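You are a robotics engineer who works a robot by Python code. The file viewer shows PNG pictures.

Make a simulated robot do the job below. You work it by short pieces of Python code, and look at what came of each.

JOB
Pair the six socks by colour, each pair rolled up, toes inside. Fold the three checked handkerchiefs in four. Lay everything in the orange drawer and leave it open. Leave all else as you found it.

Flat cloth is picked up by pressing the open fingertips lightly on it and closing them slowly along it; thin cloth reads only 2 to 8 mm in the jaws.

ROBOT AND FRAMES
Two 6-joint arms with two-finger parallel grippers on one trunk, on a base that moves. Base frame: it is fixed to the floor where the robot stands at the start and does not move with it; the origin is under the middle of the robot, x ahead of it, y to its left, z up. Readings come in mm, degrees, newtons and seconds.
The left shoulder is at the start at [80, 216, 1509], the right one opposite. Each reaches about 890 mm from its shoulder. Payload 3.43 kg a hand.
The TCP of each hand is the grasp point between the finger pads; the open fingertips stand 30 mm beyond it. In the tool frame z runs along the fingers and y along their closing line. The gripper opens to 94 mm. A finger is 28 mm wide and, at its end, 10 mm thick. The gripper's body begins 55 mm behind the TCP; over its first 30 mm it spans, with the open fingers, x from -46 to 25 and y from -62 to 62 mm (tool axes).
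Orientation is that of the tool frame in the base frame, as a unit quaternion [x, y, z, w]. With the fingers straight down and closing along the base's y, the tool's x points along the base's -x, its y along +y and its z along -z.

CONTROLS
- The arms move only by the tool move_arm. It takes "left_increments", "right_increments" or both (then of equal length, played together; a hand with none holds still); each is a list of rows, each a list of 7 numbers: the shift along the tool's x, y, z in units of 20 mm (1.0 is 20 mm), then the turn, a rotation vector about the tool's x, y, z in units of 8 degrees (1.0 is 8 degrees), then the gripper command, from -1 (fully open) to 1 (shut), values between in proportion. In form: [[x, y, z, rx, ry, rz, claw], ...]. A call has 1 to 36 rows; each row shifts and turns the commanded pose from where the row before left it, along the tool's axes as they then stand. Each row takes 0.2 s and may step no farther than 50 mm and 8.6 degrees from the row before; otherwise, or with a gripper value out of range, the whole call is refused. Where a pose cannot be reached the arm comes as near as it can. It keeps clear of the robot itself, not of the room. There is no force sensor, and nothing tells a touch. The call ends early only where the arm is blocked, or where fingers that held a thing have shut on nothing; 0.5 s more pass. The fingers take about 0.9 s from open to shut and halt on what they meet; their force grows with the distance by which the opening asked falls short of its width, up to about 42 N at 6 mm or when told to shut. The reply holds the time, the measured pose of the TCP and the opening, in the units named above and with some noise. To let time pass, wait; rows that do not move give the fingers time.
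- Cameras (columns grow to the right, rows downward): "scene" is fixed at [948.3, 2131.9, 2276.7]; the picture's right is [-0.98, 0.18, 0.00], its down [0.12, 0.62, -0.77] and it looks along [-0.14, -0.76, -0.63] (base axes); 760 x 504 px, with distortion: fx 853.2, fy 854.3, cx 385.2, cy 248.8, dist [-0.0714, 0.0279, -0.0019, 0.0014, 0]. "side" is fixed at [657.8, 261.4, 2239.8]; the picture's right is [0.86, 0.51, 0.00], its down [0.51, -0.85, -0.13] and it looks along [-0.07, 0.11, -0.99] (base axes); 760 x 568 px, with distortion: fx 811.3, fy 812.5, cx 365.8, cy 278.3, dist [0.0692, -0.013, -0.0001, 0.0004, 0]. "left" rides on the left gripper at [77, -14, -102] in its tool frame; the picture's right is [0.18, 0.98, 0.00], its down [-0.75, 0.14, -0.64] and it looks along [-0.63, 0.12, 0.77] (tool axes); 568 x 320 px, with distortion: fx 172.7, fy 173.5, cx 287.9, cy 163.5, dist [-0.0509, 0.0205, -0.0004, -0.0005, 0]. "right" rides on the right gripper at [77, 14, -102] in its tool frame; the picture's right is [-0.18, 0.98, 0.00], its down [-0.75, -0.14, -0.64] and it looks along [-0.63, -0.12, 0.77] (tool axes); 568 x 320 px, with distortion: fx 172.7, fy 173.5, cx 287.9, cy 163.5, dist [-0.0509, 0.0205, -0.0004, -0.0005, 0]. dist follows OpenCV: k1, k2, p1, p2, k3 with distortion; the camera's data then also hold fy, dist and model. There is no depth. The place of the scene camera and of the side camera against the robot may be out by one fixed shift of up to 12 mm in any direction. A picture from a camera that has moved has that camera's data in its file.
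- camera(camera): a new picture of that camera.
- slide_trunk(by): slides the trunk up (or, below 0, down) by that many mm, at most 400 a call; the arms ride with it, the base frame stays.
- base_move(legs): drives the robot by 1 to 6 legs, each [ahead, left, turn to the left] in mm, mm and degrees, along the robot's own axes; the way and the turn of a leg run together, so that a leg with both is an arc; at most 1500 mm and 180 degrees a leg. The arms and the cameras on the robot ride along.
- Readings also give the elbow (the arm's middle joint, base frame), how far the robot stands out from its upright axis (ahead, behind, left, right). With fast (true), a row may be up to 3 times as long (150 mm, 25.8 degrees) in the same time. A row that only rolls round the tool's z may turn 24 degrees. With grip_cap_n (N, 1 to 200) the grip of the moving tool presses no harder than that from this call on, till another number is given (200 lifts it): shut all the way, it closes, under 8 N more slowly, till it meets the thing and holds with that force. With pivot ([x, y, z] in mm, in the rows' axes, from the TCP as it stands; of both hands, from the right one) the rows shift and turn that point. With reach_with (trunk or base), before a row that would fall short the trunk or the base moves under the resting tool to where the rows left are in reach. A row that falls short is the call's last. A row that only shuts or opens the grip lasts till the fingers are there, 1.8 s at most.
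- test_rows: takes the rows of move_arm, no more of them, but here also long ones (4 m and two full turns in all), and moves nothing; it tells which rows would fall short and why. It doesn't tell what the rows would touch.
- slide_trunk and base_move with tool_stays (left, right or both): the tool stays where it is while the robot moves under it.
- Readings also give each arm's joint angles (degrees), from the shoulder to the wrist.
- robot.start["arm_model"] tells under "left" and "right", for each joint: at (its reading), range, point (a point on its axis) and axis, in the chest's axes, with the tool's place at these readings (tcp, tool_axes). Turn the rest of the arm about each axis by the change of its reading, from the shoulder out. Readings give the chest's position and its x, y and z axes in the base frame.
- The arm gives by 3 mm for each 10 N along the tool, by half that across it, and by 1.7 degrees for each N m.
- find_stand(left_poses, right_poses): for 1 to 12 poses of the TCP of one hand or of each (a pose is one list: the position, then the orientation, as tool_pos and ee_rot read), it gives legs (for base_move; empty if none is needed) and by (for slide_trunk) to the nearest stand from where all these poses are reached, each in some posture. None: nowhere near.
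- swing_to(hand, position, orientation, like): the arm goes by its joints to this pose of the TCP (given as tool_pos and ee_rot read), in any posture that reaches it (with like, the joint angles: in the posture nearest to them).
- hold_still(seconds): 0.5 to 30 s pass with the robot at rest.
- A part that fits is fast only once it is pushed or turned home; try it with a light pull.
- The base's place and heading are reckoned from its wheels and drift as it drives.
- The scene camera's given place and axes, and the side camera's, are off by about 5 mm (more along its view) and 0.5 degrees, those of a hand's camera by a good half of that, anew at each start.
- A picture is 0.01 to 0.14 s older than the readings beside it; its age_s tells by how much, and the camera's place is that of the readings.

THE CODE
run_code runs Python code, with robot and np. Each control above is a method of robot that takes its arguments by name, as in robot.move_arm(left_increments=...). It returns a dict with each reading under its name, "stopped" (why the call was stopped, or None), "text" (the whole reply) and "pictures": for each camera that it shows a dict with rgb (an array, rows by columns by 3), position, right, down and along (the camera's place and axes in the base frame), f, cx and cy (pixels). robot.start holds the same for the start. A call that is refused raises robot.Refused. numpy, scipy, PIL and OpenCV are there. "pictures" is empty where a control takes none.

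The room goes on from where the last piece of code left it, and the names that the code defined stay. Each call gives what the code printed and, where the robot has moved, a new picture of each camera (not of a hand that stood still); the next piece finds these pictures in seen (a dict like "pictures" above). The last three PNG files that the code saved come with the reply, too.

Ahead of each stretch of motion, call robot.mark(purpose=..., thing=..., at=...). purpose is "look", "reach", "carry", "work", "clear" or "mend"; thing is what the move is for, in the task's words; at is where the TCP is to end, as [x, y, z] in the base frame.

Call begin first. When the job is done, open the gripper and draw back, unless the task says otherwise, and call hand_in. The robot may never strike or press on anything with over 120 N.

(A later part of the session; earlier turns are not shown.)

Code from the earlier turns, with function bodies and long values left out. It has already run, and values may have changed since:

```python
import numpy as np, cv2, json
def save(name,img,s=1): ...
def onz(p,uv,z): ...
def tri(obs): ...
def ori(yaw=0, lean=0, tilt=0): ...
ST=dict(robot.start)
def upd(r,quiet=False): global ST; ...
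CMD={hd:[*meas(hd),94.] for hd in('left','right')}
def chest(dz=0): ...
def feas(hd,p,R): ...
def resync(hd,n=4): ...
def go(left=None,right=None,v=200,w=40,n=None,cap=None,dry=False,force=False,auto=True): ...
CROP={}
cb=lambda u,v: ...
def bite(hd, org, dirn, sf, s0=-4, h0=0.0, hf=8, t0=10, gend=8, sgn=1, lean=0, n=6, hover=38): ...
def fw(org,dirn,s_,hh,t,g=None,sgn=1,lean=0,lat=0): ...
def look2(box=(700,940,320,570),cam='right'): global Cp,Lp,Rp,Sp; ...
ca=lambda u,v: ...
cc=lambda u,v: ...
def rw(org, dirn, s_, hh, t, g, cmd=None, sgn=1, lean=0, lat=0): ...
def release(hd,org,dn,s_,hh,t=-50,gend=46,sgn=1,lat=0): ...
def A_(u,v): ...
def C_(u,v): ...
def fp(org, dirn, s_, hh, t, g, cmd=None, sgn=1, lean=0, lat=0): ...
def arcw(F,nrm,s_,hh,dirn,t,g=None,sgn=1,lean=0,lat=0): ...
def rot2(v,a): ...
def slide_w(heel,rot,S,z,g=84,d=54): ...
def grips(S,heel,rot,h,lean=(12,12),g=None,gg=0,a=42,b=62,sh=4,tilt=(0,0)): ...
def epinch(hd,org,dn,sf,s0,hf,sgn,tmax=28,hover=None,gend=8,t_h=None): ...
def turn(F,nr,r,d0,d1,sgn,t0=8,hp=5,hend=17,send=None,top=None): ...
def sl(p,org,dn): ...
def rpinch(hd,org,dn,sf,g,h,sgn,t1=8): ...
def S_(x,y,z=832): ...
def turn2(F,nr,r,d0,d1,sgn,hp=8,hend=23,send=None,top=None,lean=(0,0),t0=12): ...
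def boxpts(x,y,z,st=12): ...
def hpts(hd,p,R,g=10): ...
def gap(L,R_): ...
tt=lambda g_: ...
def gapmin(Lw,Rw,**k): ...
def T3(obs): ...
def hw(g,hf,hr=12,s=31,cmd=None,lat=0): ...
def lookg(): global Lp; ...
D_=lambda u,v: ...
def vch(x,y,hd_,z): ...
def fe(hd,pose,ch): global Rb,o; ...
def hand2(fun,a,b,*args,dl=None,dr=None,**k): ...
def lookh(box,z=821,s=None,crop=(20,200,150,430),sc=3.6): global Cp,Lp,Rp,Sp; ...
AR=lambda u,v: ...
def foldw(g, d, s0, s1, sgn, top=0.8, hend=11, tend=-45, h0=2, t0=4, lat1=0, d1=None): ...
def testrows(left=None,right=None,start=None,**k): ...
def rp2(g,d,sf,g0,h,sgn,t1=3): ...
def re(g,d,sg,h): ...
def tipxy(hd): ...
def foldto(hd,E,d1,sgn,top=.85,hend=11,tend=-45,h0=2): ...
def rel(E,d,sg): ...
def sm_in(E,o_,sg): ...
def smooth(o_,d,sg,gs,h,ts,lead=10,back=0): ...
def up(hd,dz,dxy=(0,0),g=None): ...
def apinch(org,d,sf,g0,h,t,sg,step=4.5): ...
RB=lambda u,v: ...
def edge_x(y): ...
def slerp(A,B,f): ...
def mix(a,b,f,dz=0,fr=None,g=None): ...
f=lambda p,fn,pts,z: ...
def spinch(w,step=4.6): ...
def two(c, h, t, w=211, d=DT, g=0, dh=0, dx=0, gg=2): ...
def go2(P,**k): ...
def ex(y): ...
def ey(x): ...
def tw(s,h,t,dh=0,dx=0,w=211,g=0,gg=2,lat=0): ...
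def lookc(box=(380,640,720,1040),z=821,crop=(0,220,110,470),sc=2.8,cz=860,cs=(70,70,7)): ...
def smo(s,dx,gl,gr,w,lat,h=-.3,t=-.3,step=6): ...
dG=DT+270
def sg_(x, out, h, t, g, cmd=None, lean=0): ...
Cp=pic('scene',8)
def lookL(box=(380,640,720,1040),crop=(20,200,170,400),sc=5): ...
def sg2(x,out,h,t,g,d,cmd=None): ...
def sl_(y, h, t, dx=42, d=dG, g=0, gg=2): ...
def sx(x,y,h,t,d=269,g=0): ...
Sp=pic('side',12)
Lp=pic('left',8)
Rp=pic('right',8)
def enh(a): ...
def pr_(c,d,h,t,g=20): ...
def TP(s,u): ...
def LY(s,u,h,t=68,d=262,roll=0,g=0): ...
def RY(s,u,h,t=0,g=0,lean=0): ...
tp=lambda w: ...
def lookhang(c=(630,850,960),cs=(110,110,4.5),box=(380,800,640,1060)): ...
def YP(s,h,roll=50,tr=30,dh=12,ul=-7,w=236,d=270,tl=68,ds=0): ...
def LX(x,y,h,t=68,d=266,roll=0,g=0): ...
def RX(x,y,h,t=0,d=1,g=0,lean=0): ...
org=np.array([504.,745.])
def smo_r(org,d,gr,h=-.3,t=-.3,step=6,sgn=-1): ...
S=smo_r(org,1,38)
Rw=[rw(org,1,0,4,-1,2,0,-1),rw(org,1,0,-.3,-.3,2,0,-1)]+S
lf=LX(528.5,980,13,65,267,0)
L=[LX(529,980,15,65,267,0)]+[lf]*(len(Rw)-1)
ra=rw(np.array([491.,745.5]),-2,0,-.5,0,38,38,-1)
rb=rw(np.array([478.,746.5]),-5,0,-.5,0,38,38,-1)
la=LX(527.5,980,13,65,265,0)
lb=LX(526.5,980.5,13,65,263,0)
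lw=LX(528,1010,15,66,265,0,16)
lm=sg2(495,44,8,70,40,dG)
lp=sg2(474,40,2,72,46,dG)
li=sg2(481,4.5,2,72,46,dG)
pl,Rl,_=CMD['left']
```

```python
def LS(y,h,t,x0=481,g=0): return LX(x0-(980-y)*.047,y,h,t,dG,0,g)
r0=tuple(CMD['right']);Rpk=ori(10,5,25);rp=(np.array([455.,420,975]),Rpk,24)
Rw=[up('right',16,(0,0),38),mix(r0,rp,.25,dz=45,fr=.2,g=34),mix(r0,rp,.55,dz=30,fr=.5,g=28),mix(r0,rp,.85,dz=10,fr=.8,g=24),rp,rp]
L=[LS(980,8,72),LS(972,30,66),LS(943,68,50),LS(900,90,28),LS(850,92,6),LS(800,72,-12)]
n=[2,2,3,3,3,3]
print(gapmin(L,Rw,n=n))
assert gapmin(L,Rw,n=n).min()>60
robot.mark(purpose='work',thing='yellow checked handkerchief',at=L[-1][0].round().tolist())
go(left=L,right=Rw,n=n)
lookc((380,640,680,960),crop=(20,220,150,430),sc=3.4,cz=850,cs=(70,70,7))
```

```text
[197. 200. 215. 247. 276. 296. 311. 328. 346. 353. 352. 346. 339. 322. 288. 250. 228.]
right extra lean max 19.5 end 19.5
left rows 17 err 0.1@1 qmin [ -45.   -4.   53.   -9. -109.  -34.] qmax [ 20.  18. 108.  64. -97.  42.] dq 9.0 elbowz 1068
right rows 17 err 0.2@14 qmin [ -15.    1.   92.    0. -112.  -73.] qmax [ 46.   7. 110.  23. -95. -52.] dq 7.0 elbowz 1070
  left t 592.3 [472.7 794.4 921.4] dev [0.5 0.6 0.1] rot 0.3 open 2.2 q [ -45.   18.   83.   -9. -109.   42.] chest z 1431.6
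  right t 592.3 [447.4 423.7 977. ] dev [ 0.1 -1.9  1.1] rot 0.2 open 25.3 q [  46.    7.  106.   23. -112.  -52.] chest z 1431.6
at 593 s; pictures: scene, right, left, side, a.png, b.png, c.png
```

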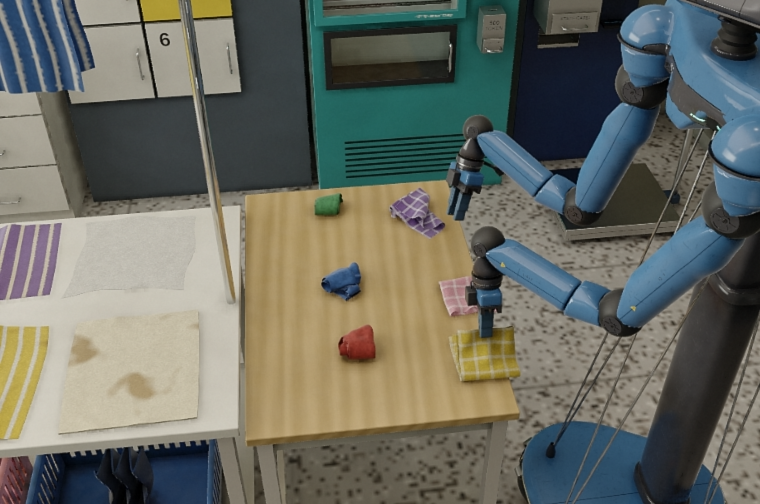

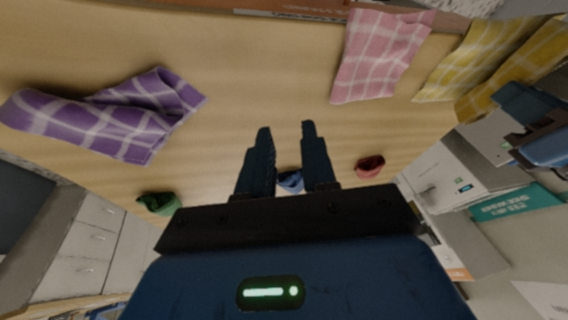

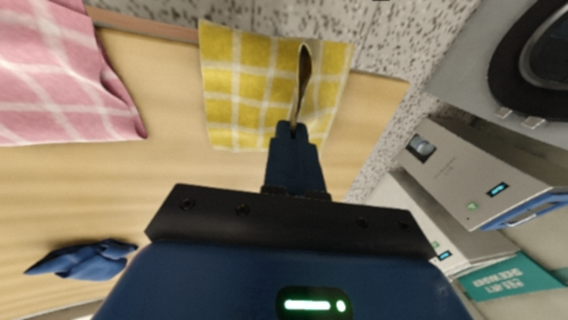

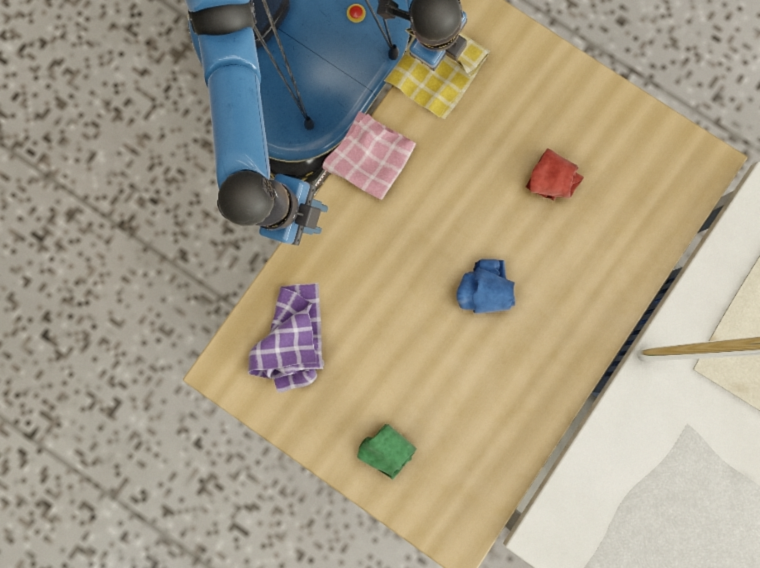

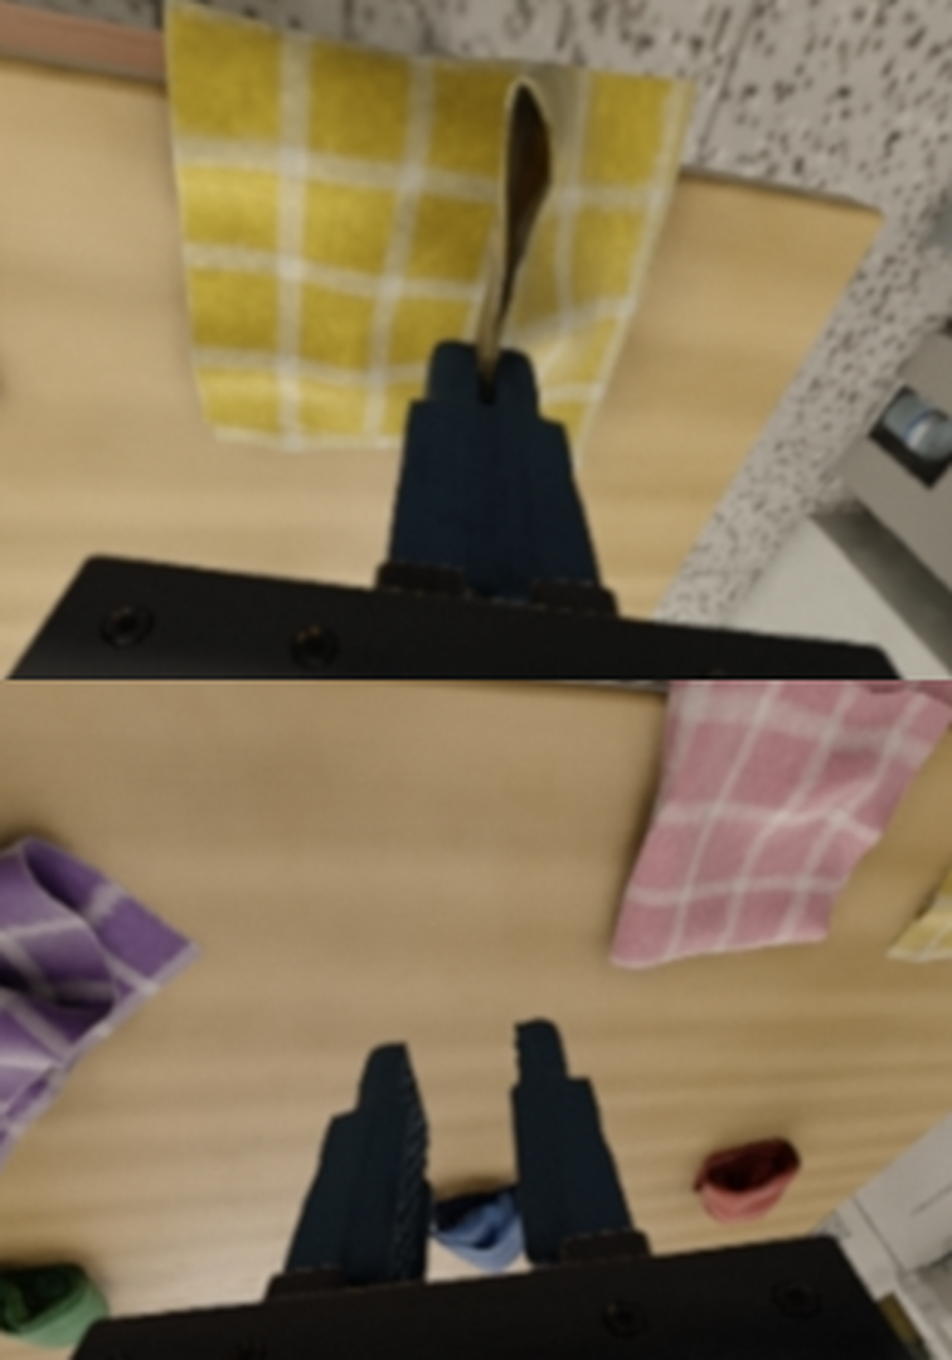

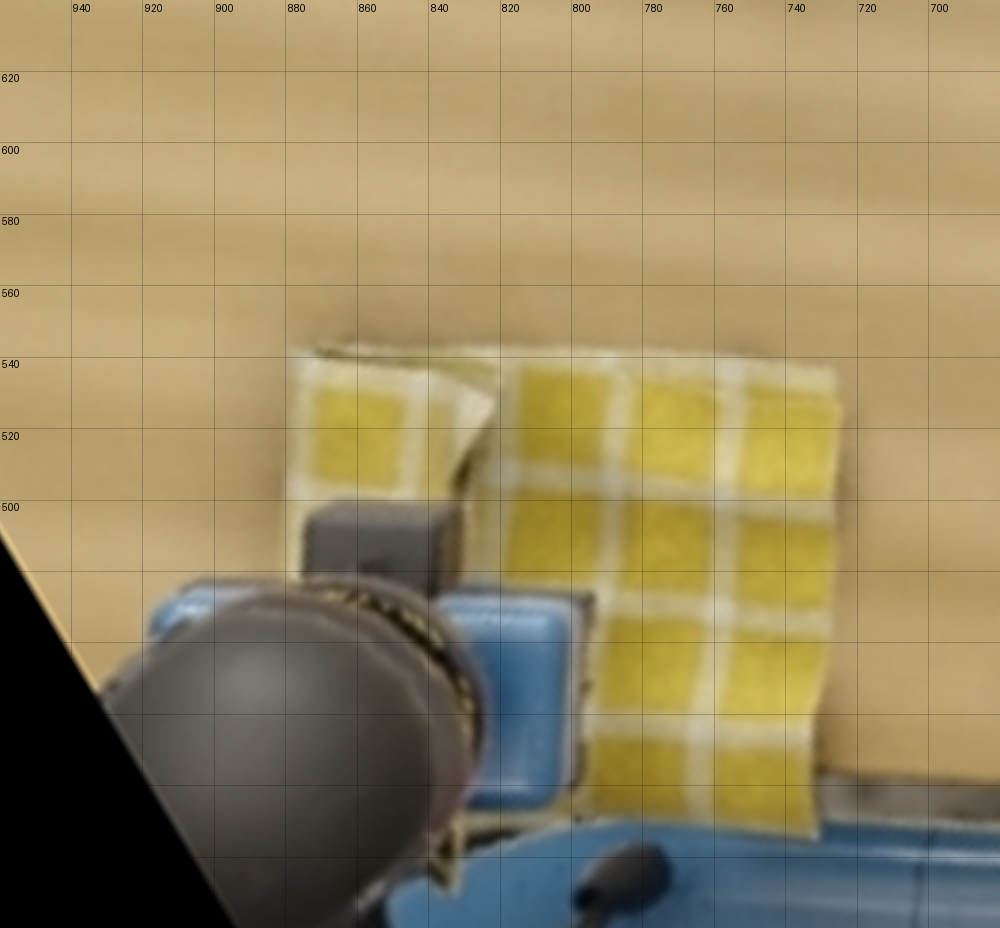

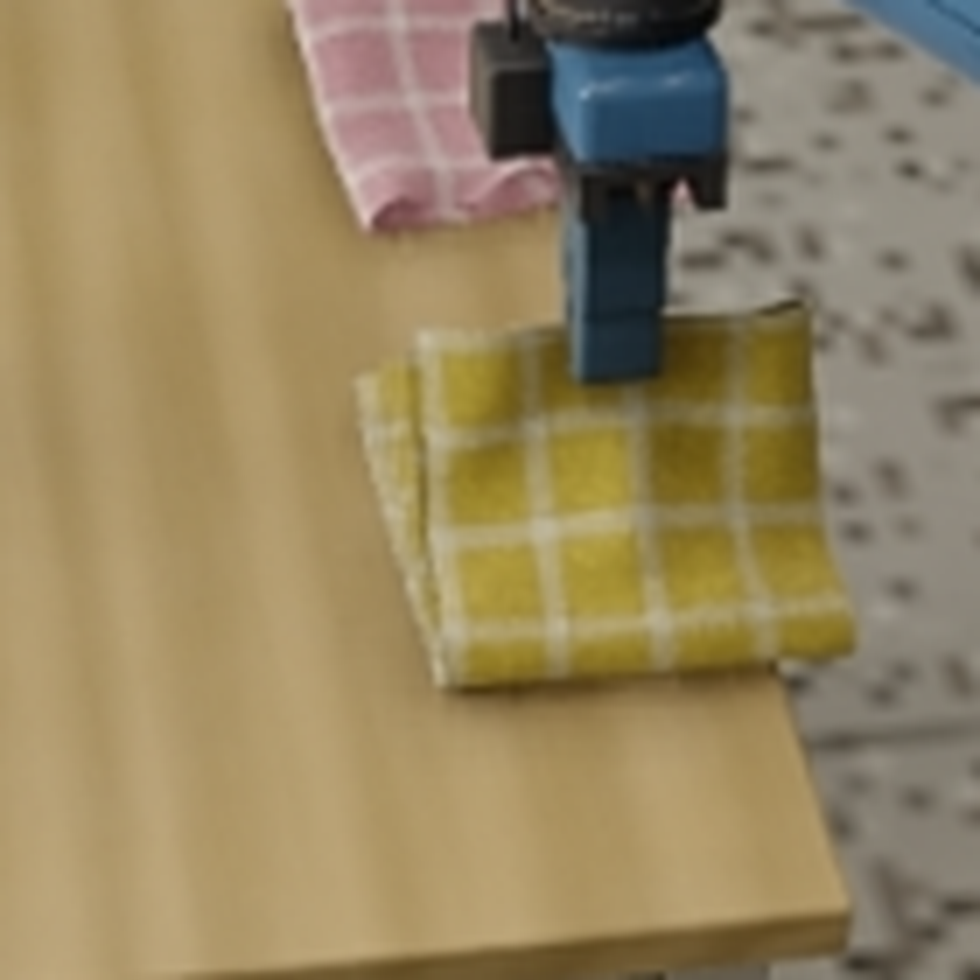

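```python
L=[LS(766,47,-20),LS(745,23,-23),LS(745,9.5,-22)]
robot.mark(purpose='work',thing='yellow checked handkerchief',at=L[-1][0].round().tolist())
go(left=L,n=[2,2,2])
lookL((380,640,680,960),crop=(0,200,170,420),sc=4.5)
```

```text
left rows 6 err 0.2@4 qmin [ -52.   22.   43.  -14. -108.   44.] qmax [-47.  34.  75. -11. -95.  53.] dq 12.0 elbowz 1108
  left t 594.2 [469.4 735.1 859.9] dev [0.1 1.3 2.6] rot 0.3 open 2.2 q [-52.  34.  43. -14. -95.  53.] chest z 1431.8
at 594 s; pictures: scene, left, side, b.png, c.png, a.png
```

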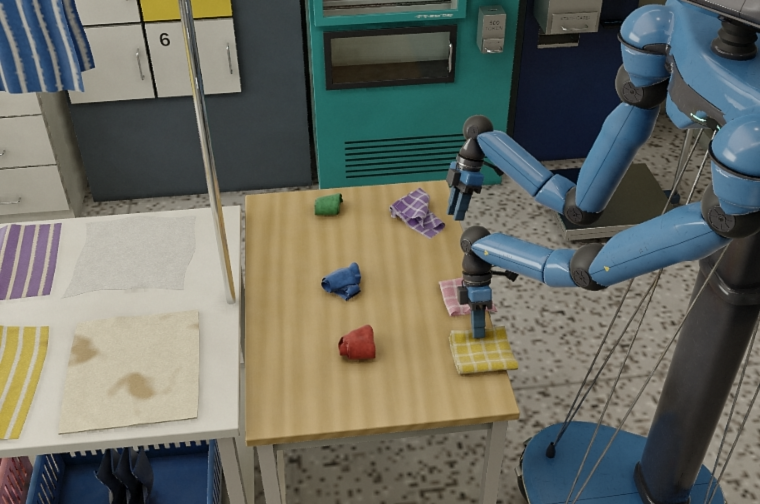

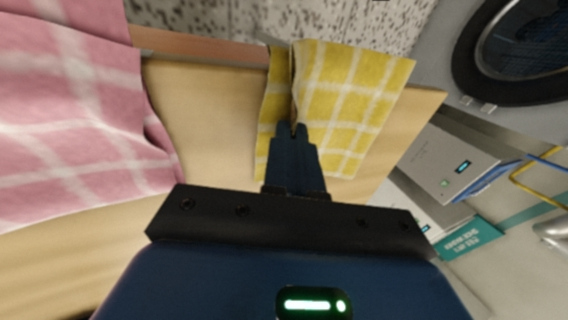

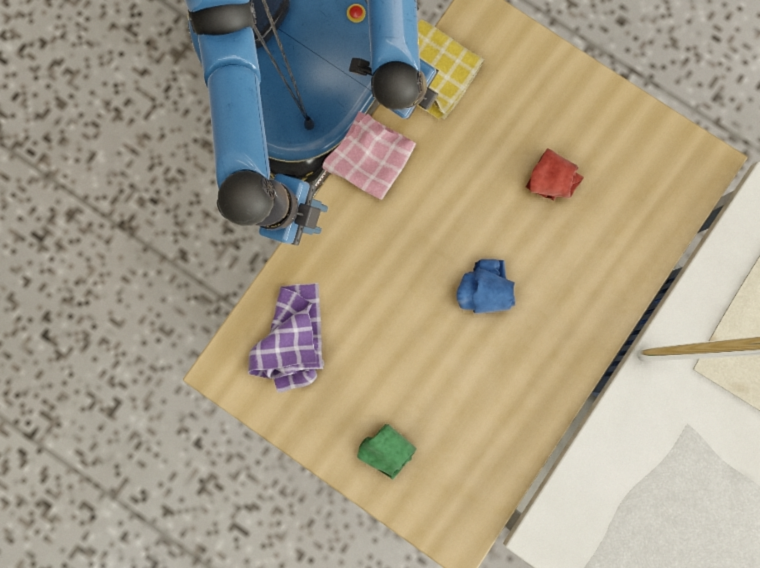

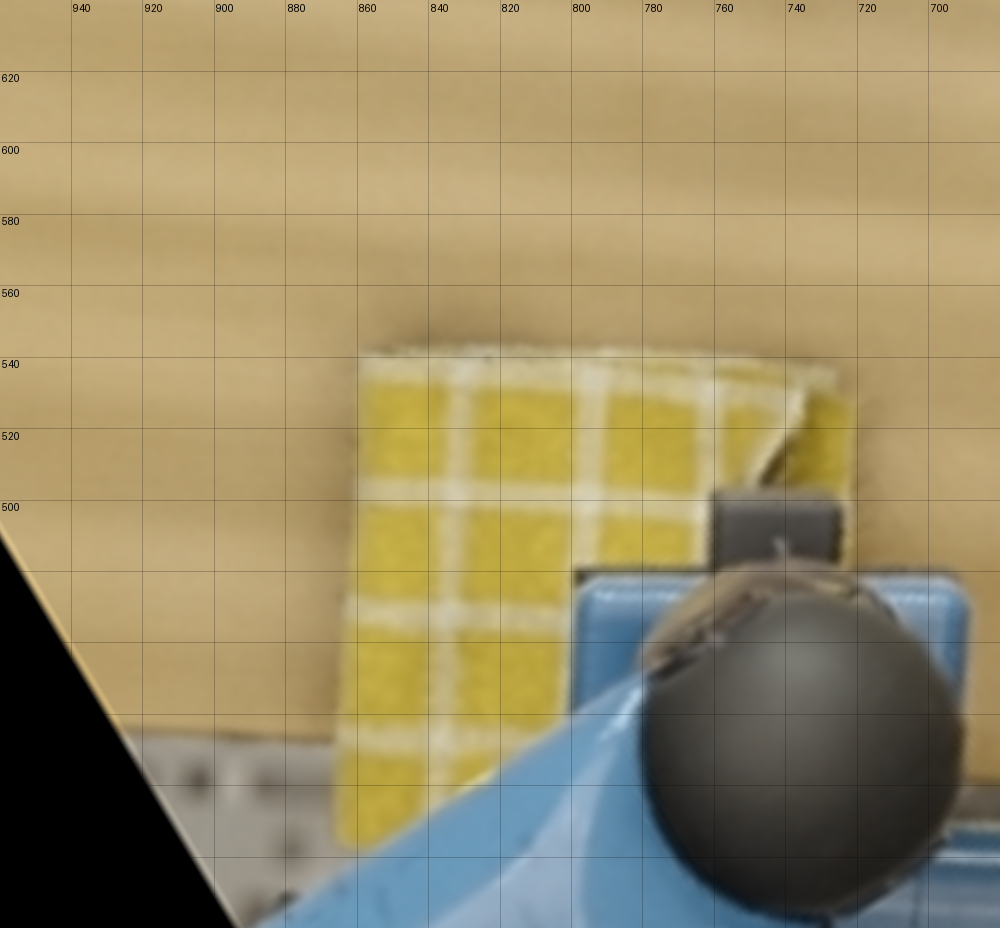

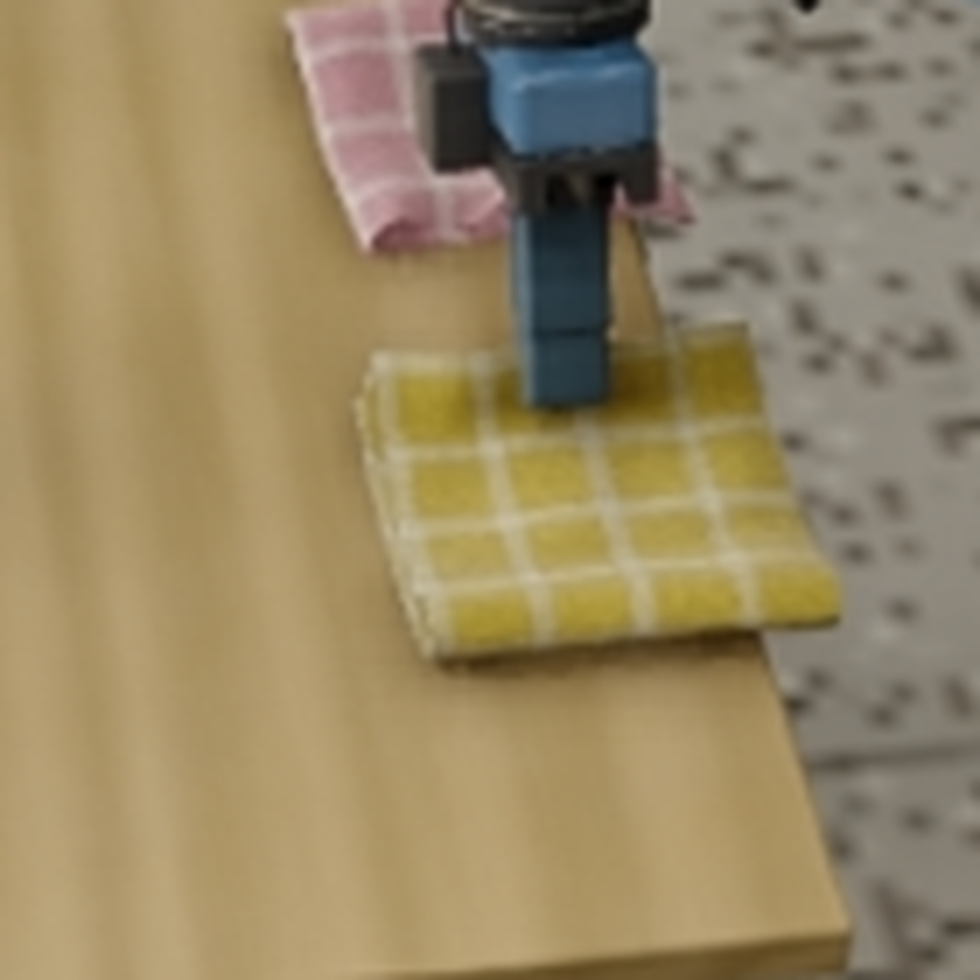

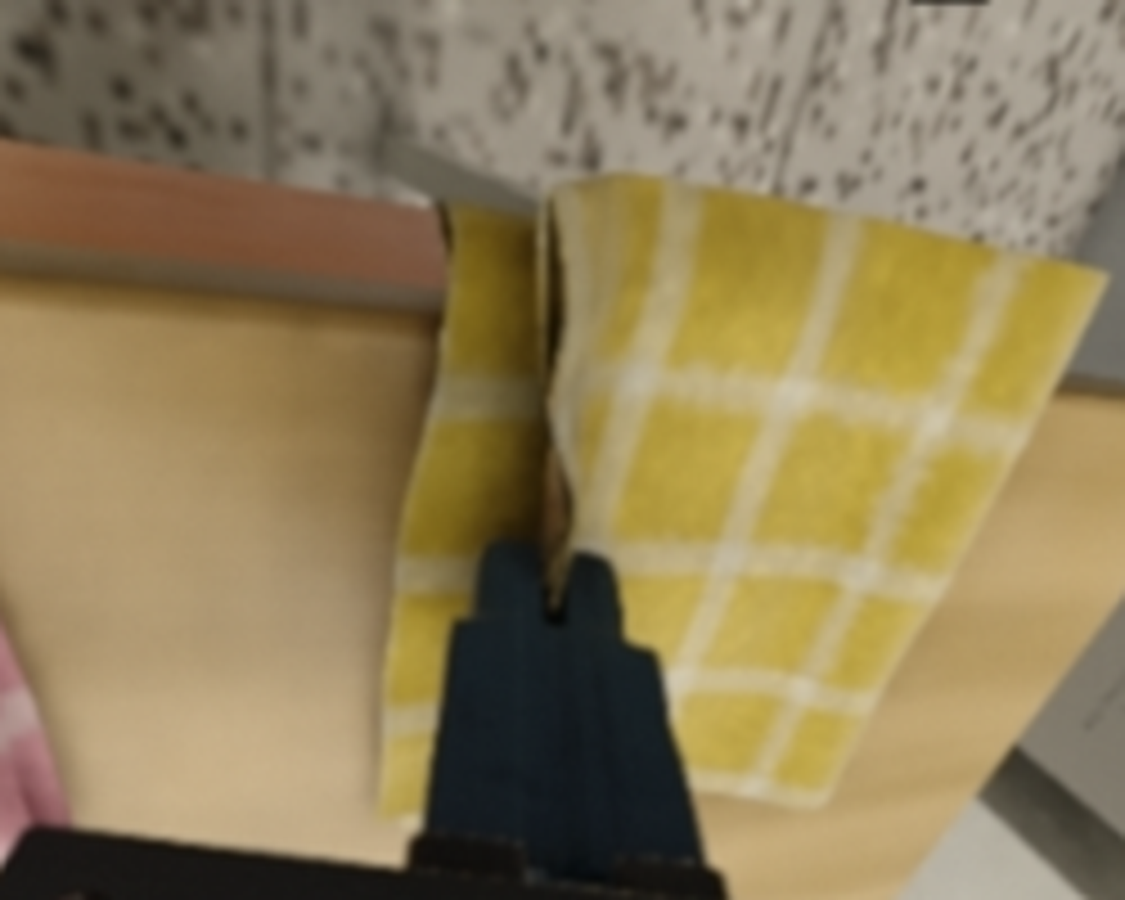

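```python
pl,Rl,_=CMD['left']
L=[(pl,Rl,13),LS(743,14,-19,g=34),LS(738,22,-15,g=44),LS(742,50,-8,g=44),(np.array([480.,800,950]),ori(-20,8,0),40)]
robot.mark(purpose='clear',thing='yellow checked handkerchief',at=L[-1][0].round().tolist())
go(left=L,n=[1,2,2,2,3])
lookc((380,640,680,960),crop=(0,220,130,430),sc=3.2,cz=840,cs=(70,70,7))
```

```text
left rows 10 err 0.3@1 qmin [ -52.   10.   42.  -13. -104.   23.] qmax [-41.  35.  99.  -3. -94.  53.] dq 11.0 elbowz 1082
  left t 597.3 [479.9 801.6 950.4] dev [-0.1  1.6  0.4] rot 0.5 open 39.8 q [ -41.   10.   99.   -4. -103.   23.] chest z 1431.6
at 597 s; pictures: scene, left, side, a.png, b.png, c.png
```

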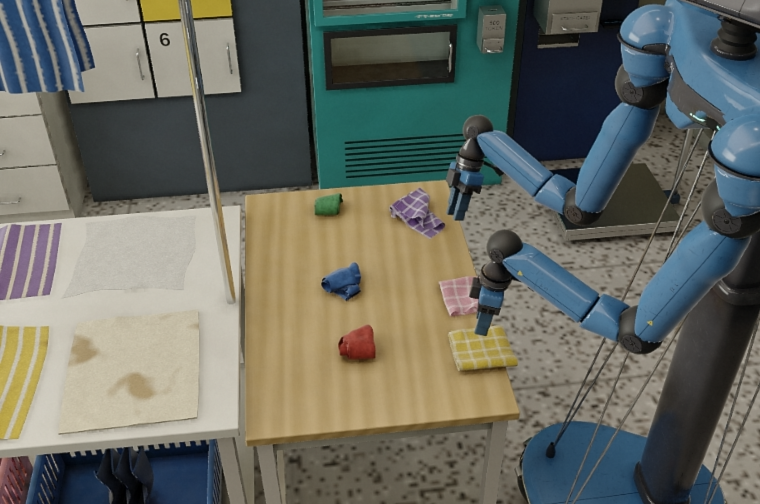

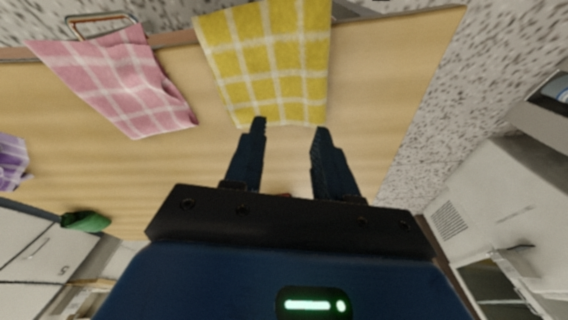

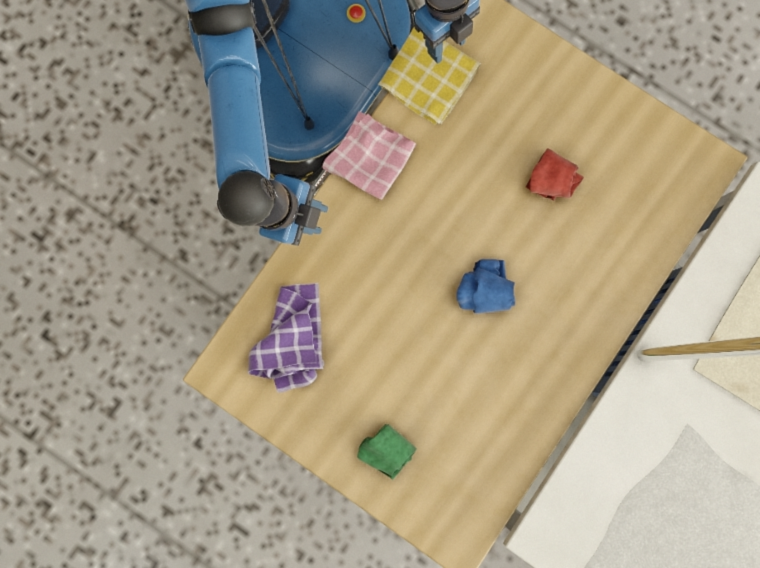

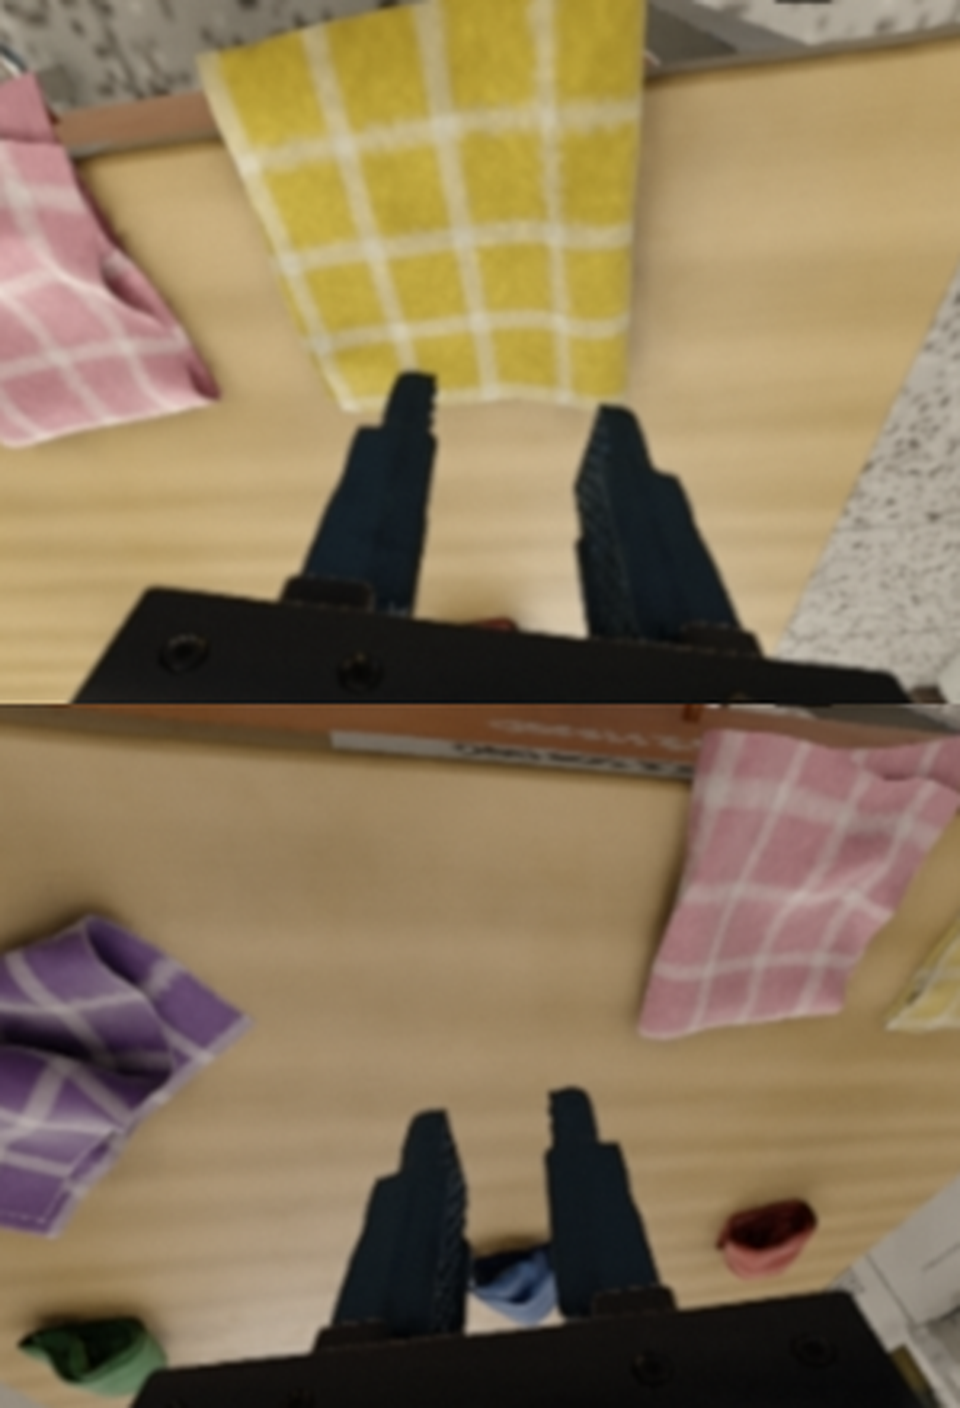

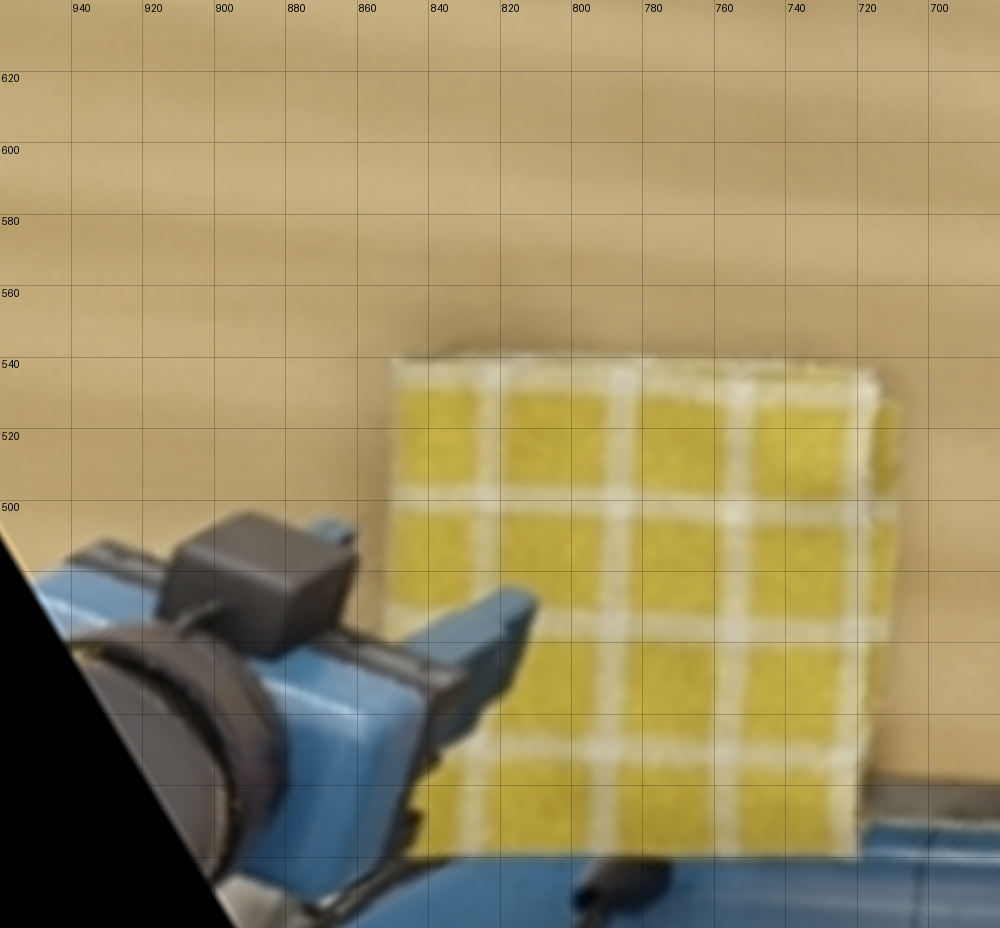

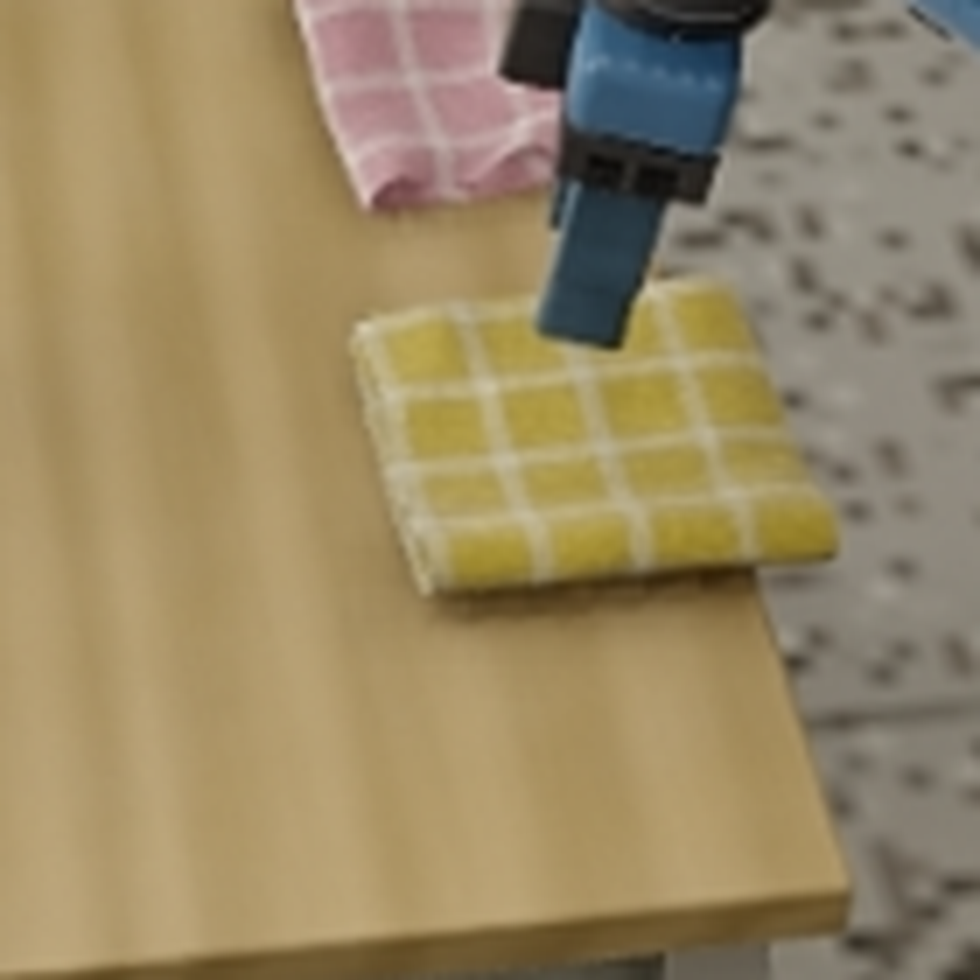

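```python
lookc((360,640,60,400),crop=(0,220,0,300),sc=3.2,cz=840,cs=(50,45,10))
save('a.png',enh(Rp['rgb'][50:190,0:230]),5);CROP['a']=(0,50,5)
Sp0,Rp0,Cp0=Sp,Rp,Cp
```

```text
at 597 s; pictures: b.png, c.png, a.png
```

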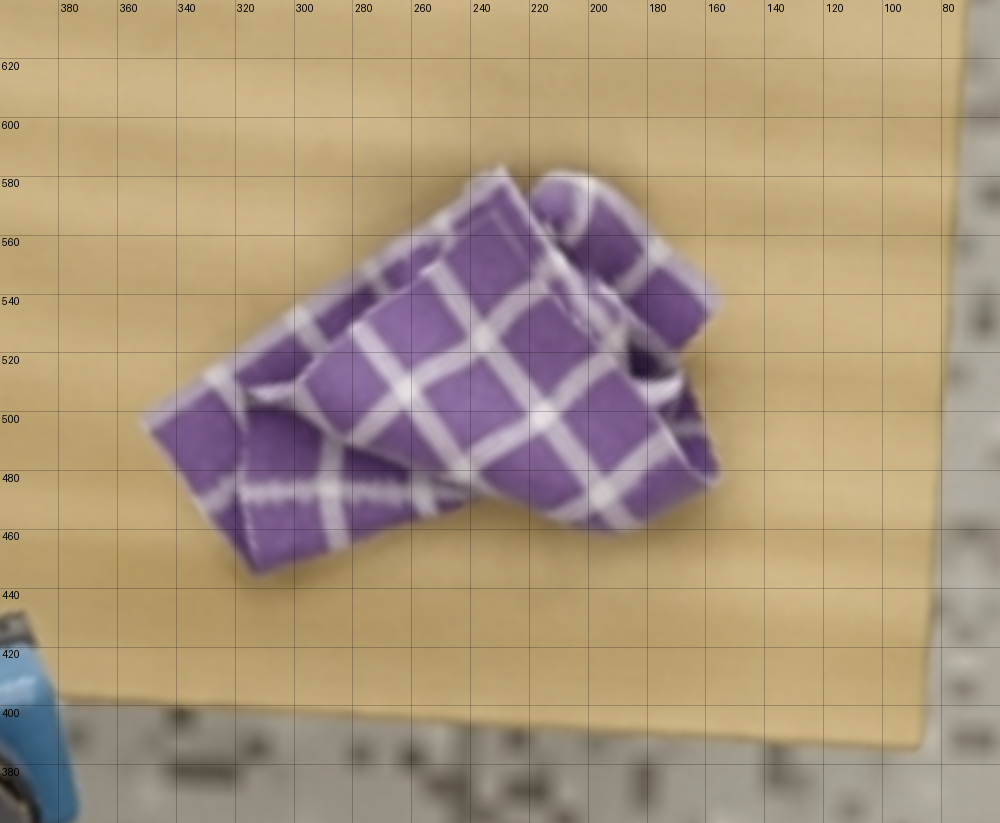

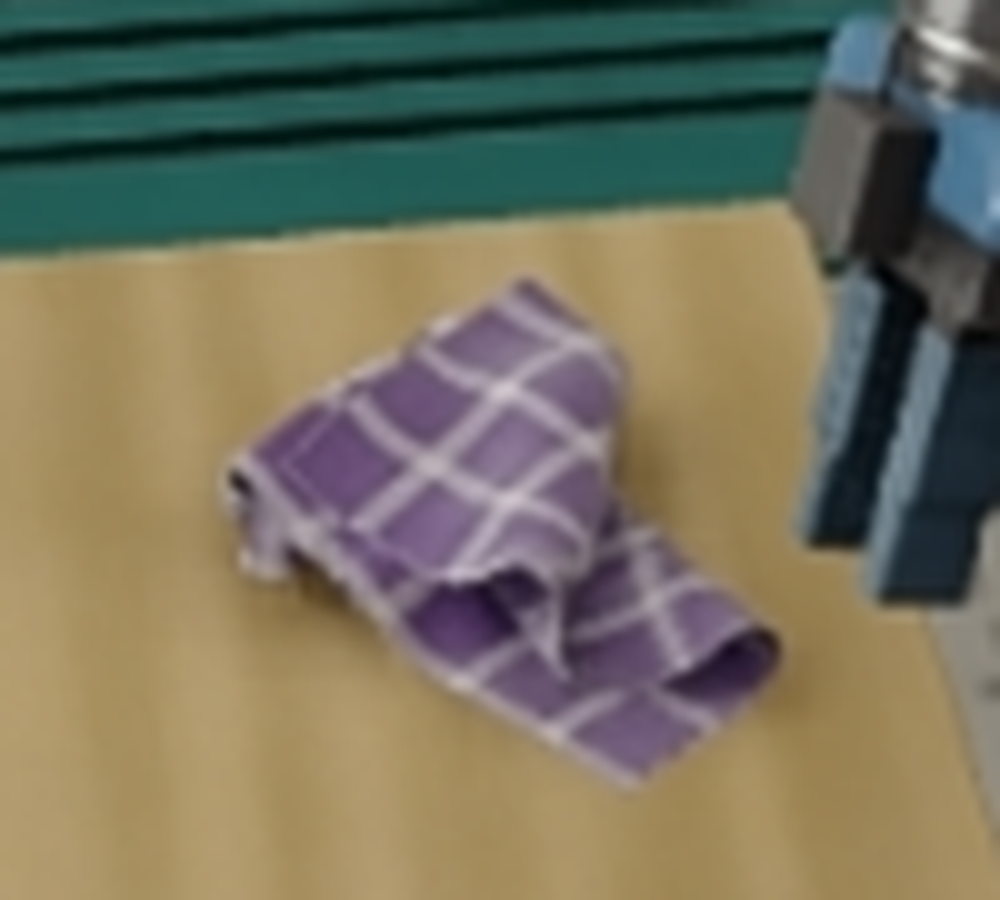

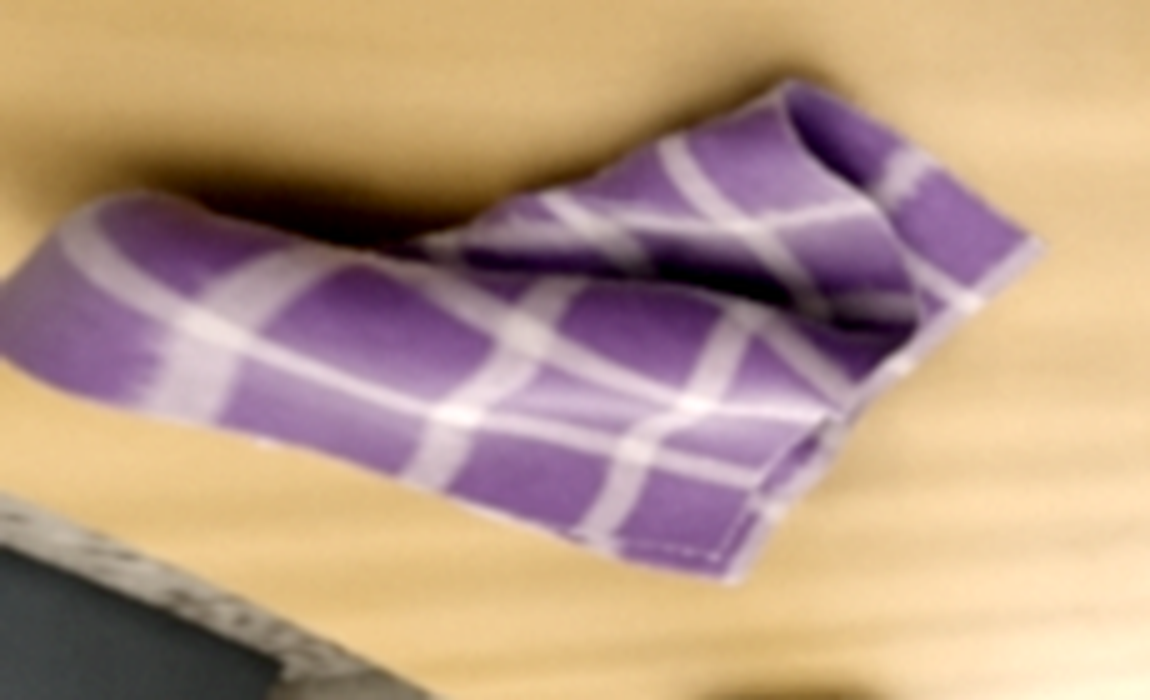

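```python
print('machine foot',onz(Cp,(480,186),0).round(),'scale',onz(Cp,(563,233),50).round(),onz(Cp,(680,222),50).round())
o,Rb=chest();print(o,np.degrees(np.arctan2(Rb[1,0],Rb[0,0])))
for k in ST:
    if 'stand' in k or 'base' in k or 'elbow' in k:print(k,ST[k])
print(tri([(Sp,S_(498,353,821)),(Rp,A_(1045,243)),(Cp,C_(637,790))]))
print(tri([(Sp,S_(583,229,821)),(Rp,A_(738,588))]))
```

```text
machine foot [ -74. -969.    0.] scale [-303. -505.   50.] [-826. -482.   50.]
[  65.8  886.2 1431.6] -2.91190519738685
left_elbow [229.0, 1027.0, 1082.0]
right_elbow [190.0, 604.0, 1077.0]
stands out [460.0, 380.0, 340.0, 560.0]
(array([495.5, 352.8, 819.5]), [np.float64(2.3), np.float64(2.9), np.float64(4.2)])
(array([585.1, 229.7, 857.2]), [np.float64(0.3), np.float64(0.3)])
at 597 s; pictures: none, as the robot has not moved
```

```python
robot.mark(purpose='reach',thing='purple checked handkerchief',at=[446,134,950])
r=robot.base_move(legs=[[-3,-667,0]]);upd(r)
resync('left');resync('right');o,Rb=chest();print(o,np.degrees(np.arctan2(Rb[1,0],Rb[0,0])),CMD['left'][0],CMD['right'][0])
lookc((360,640,60,400),crop=(0,220,200,568),sc=2.8,cz=840,cs=(50,45,10))
save('a.png',enh(Lp['rgb'][40:200,240:480]),5);CROP['a']=(240,40,5)
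```

```text
t 601.6 stopped: None
  left [444.5, 153.6, 950.1] open 39.8 q [-41.2, 10.3, 0.0, 99.3, -3.6, -102.6, 22.8]
  right [412.6, -223.7, 976.6] open 25.3 q [45.8, 7.4, 0.0, 105.9, 23.1, -111.9, -52.3]
[  30.3  236.7 1431.6] -2.814330343858192 [444.1 152.8 949.7] [ 412.7 -222.6  975.7]
at 602 s; pictures: scene, right, left, side, b.png, c.png, a.png
```

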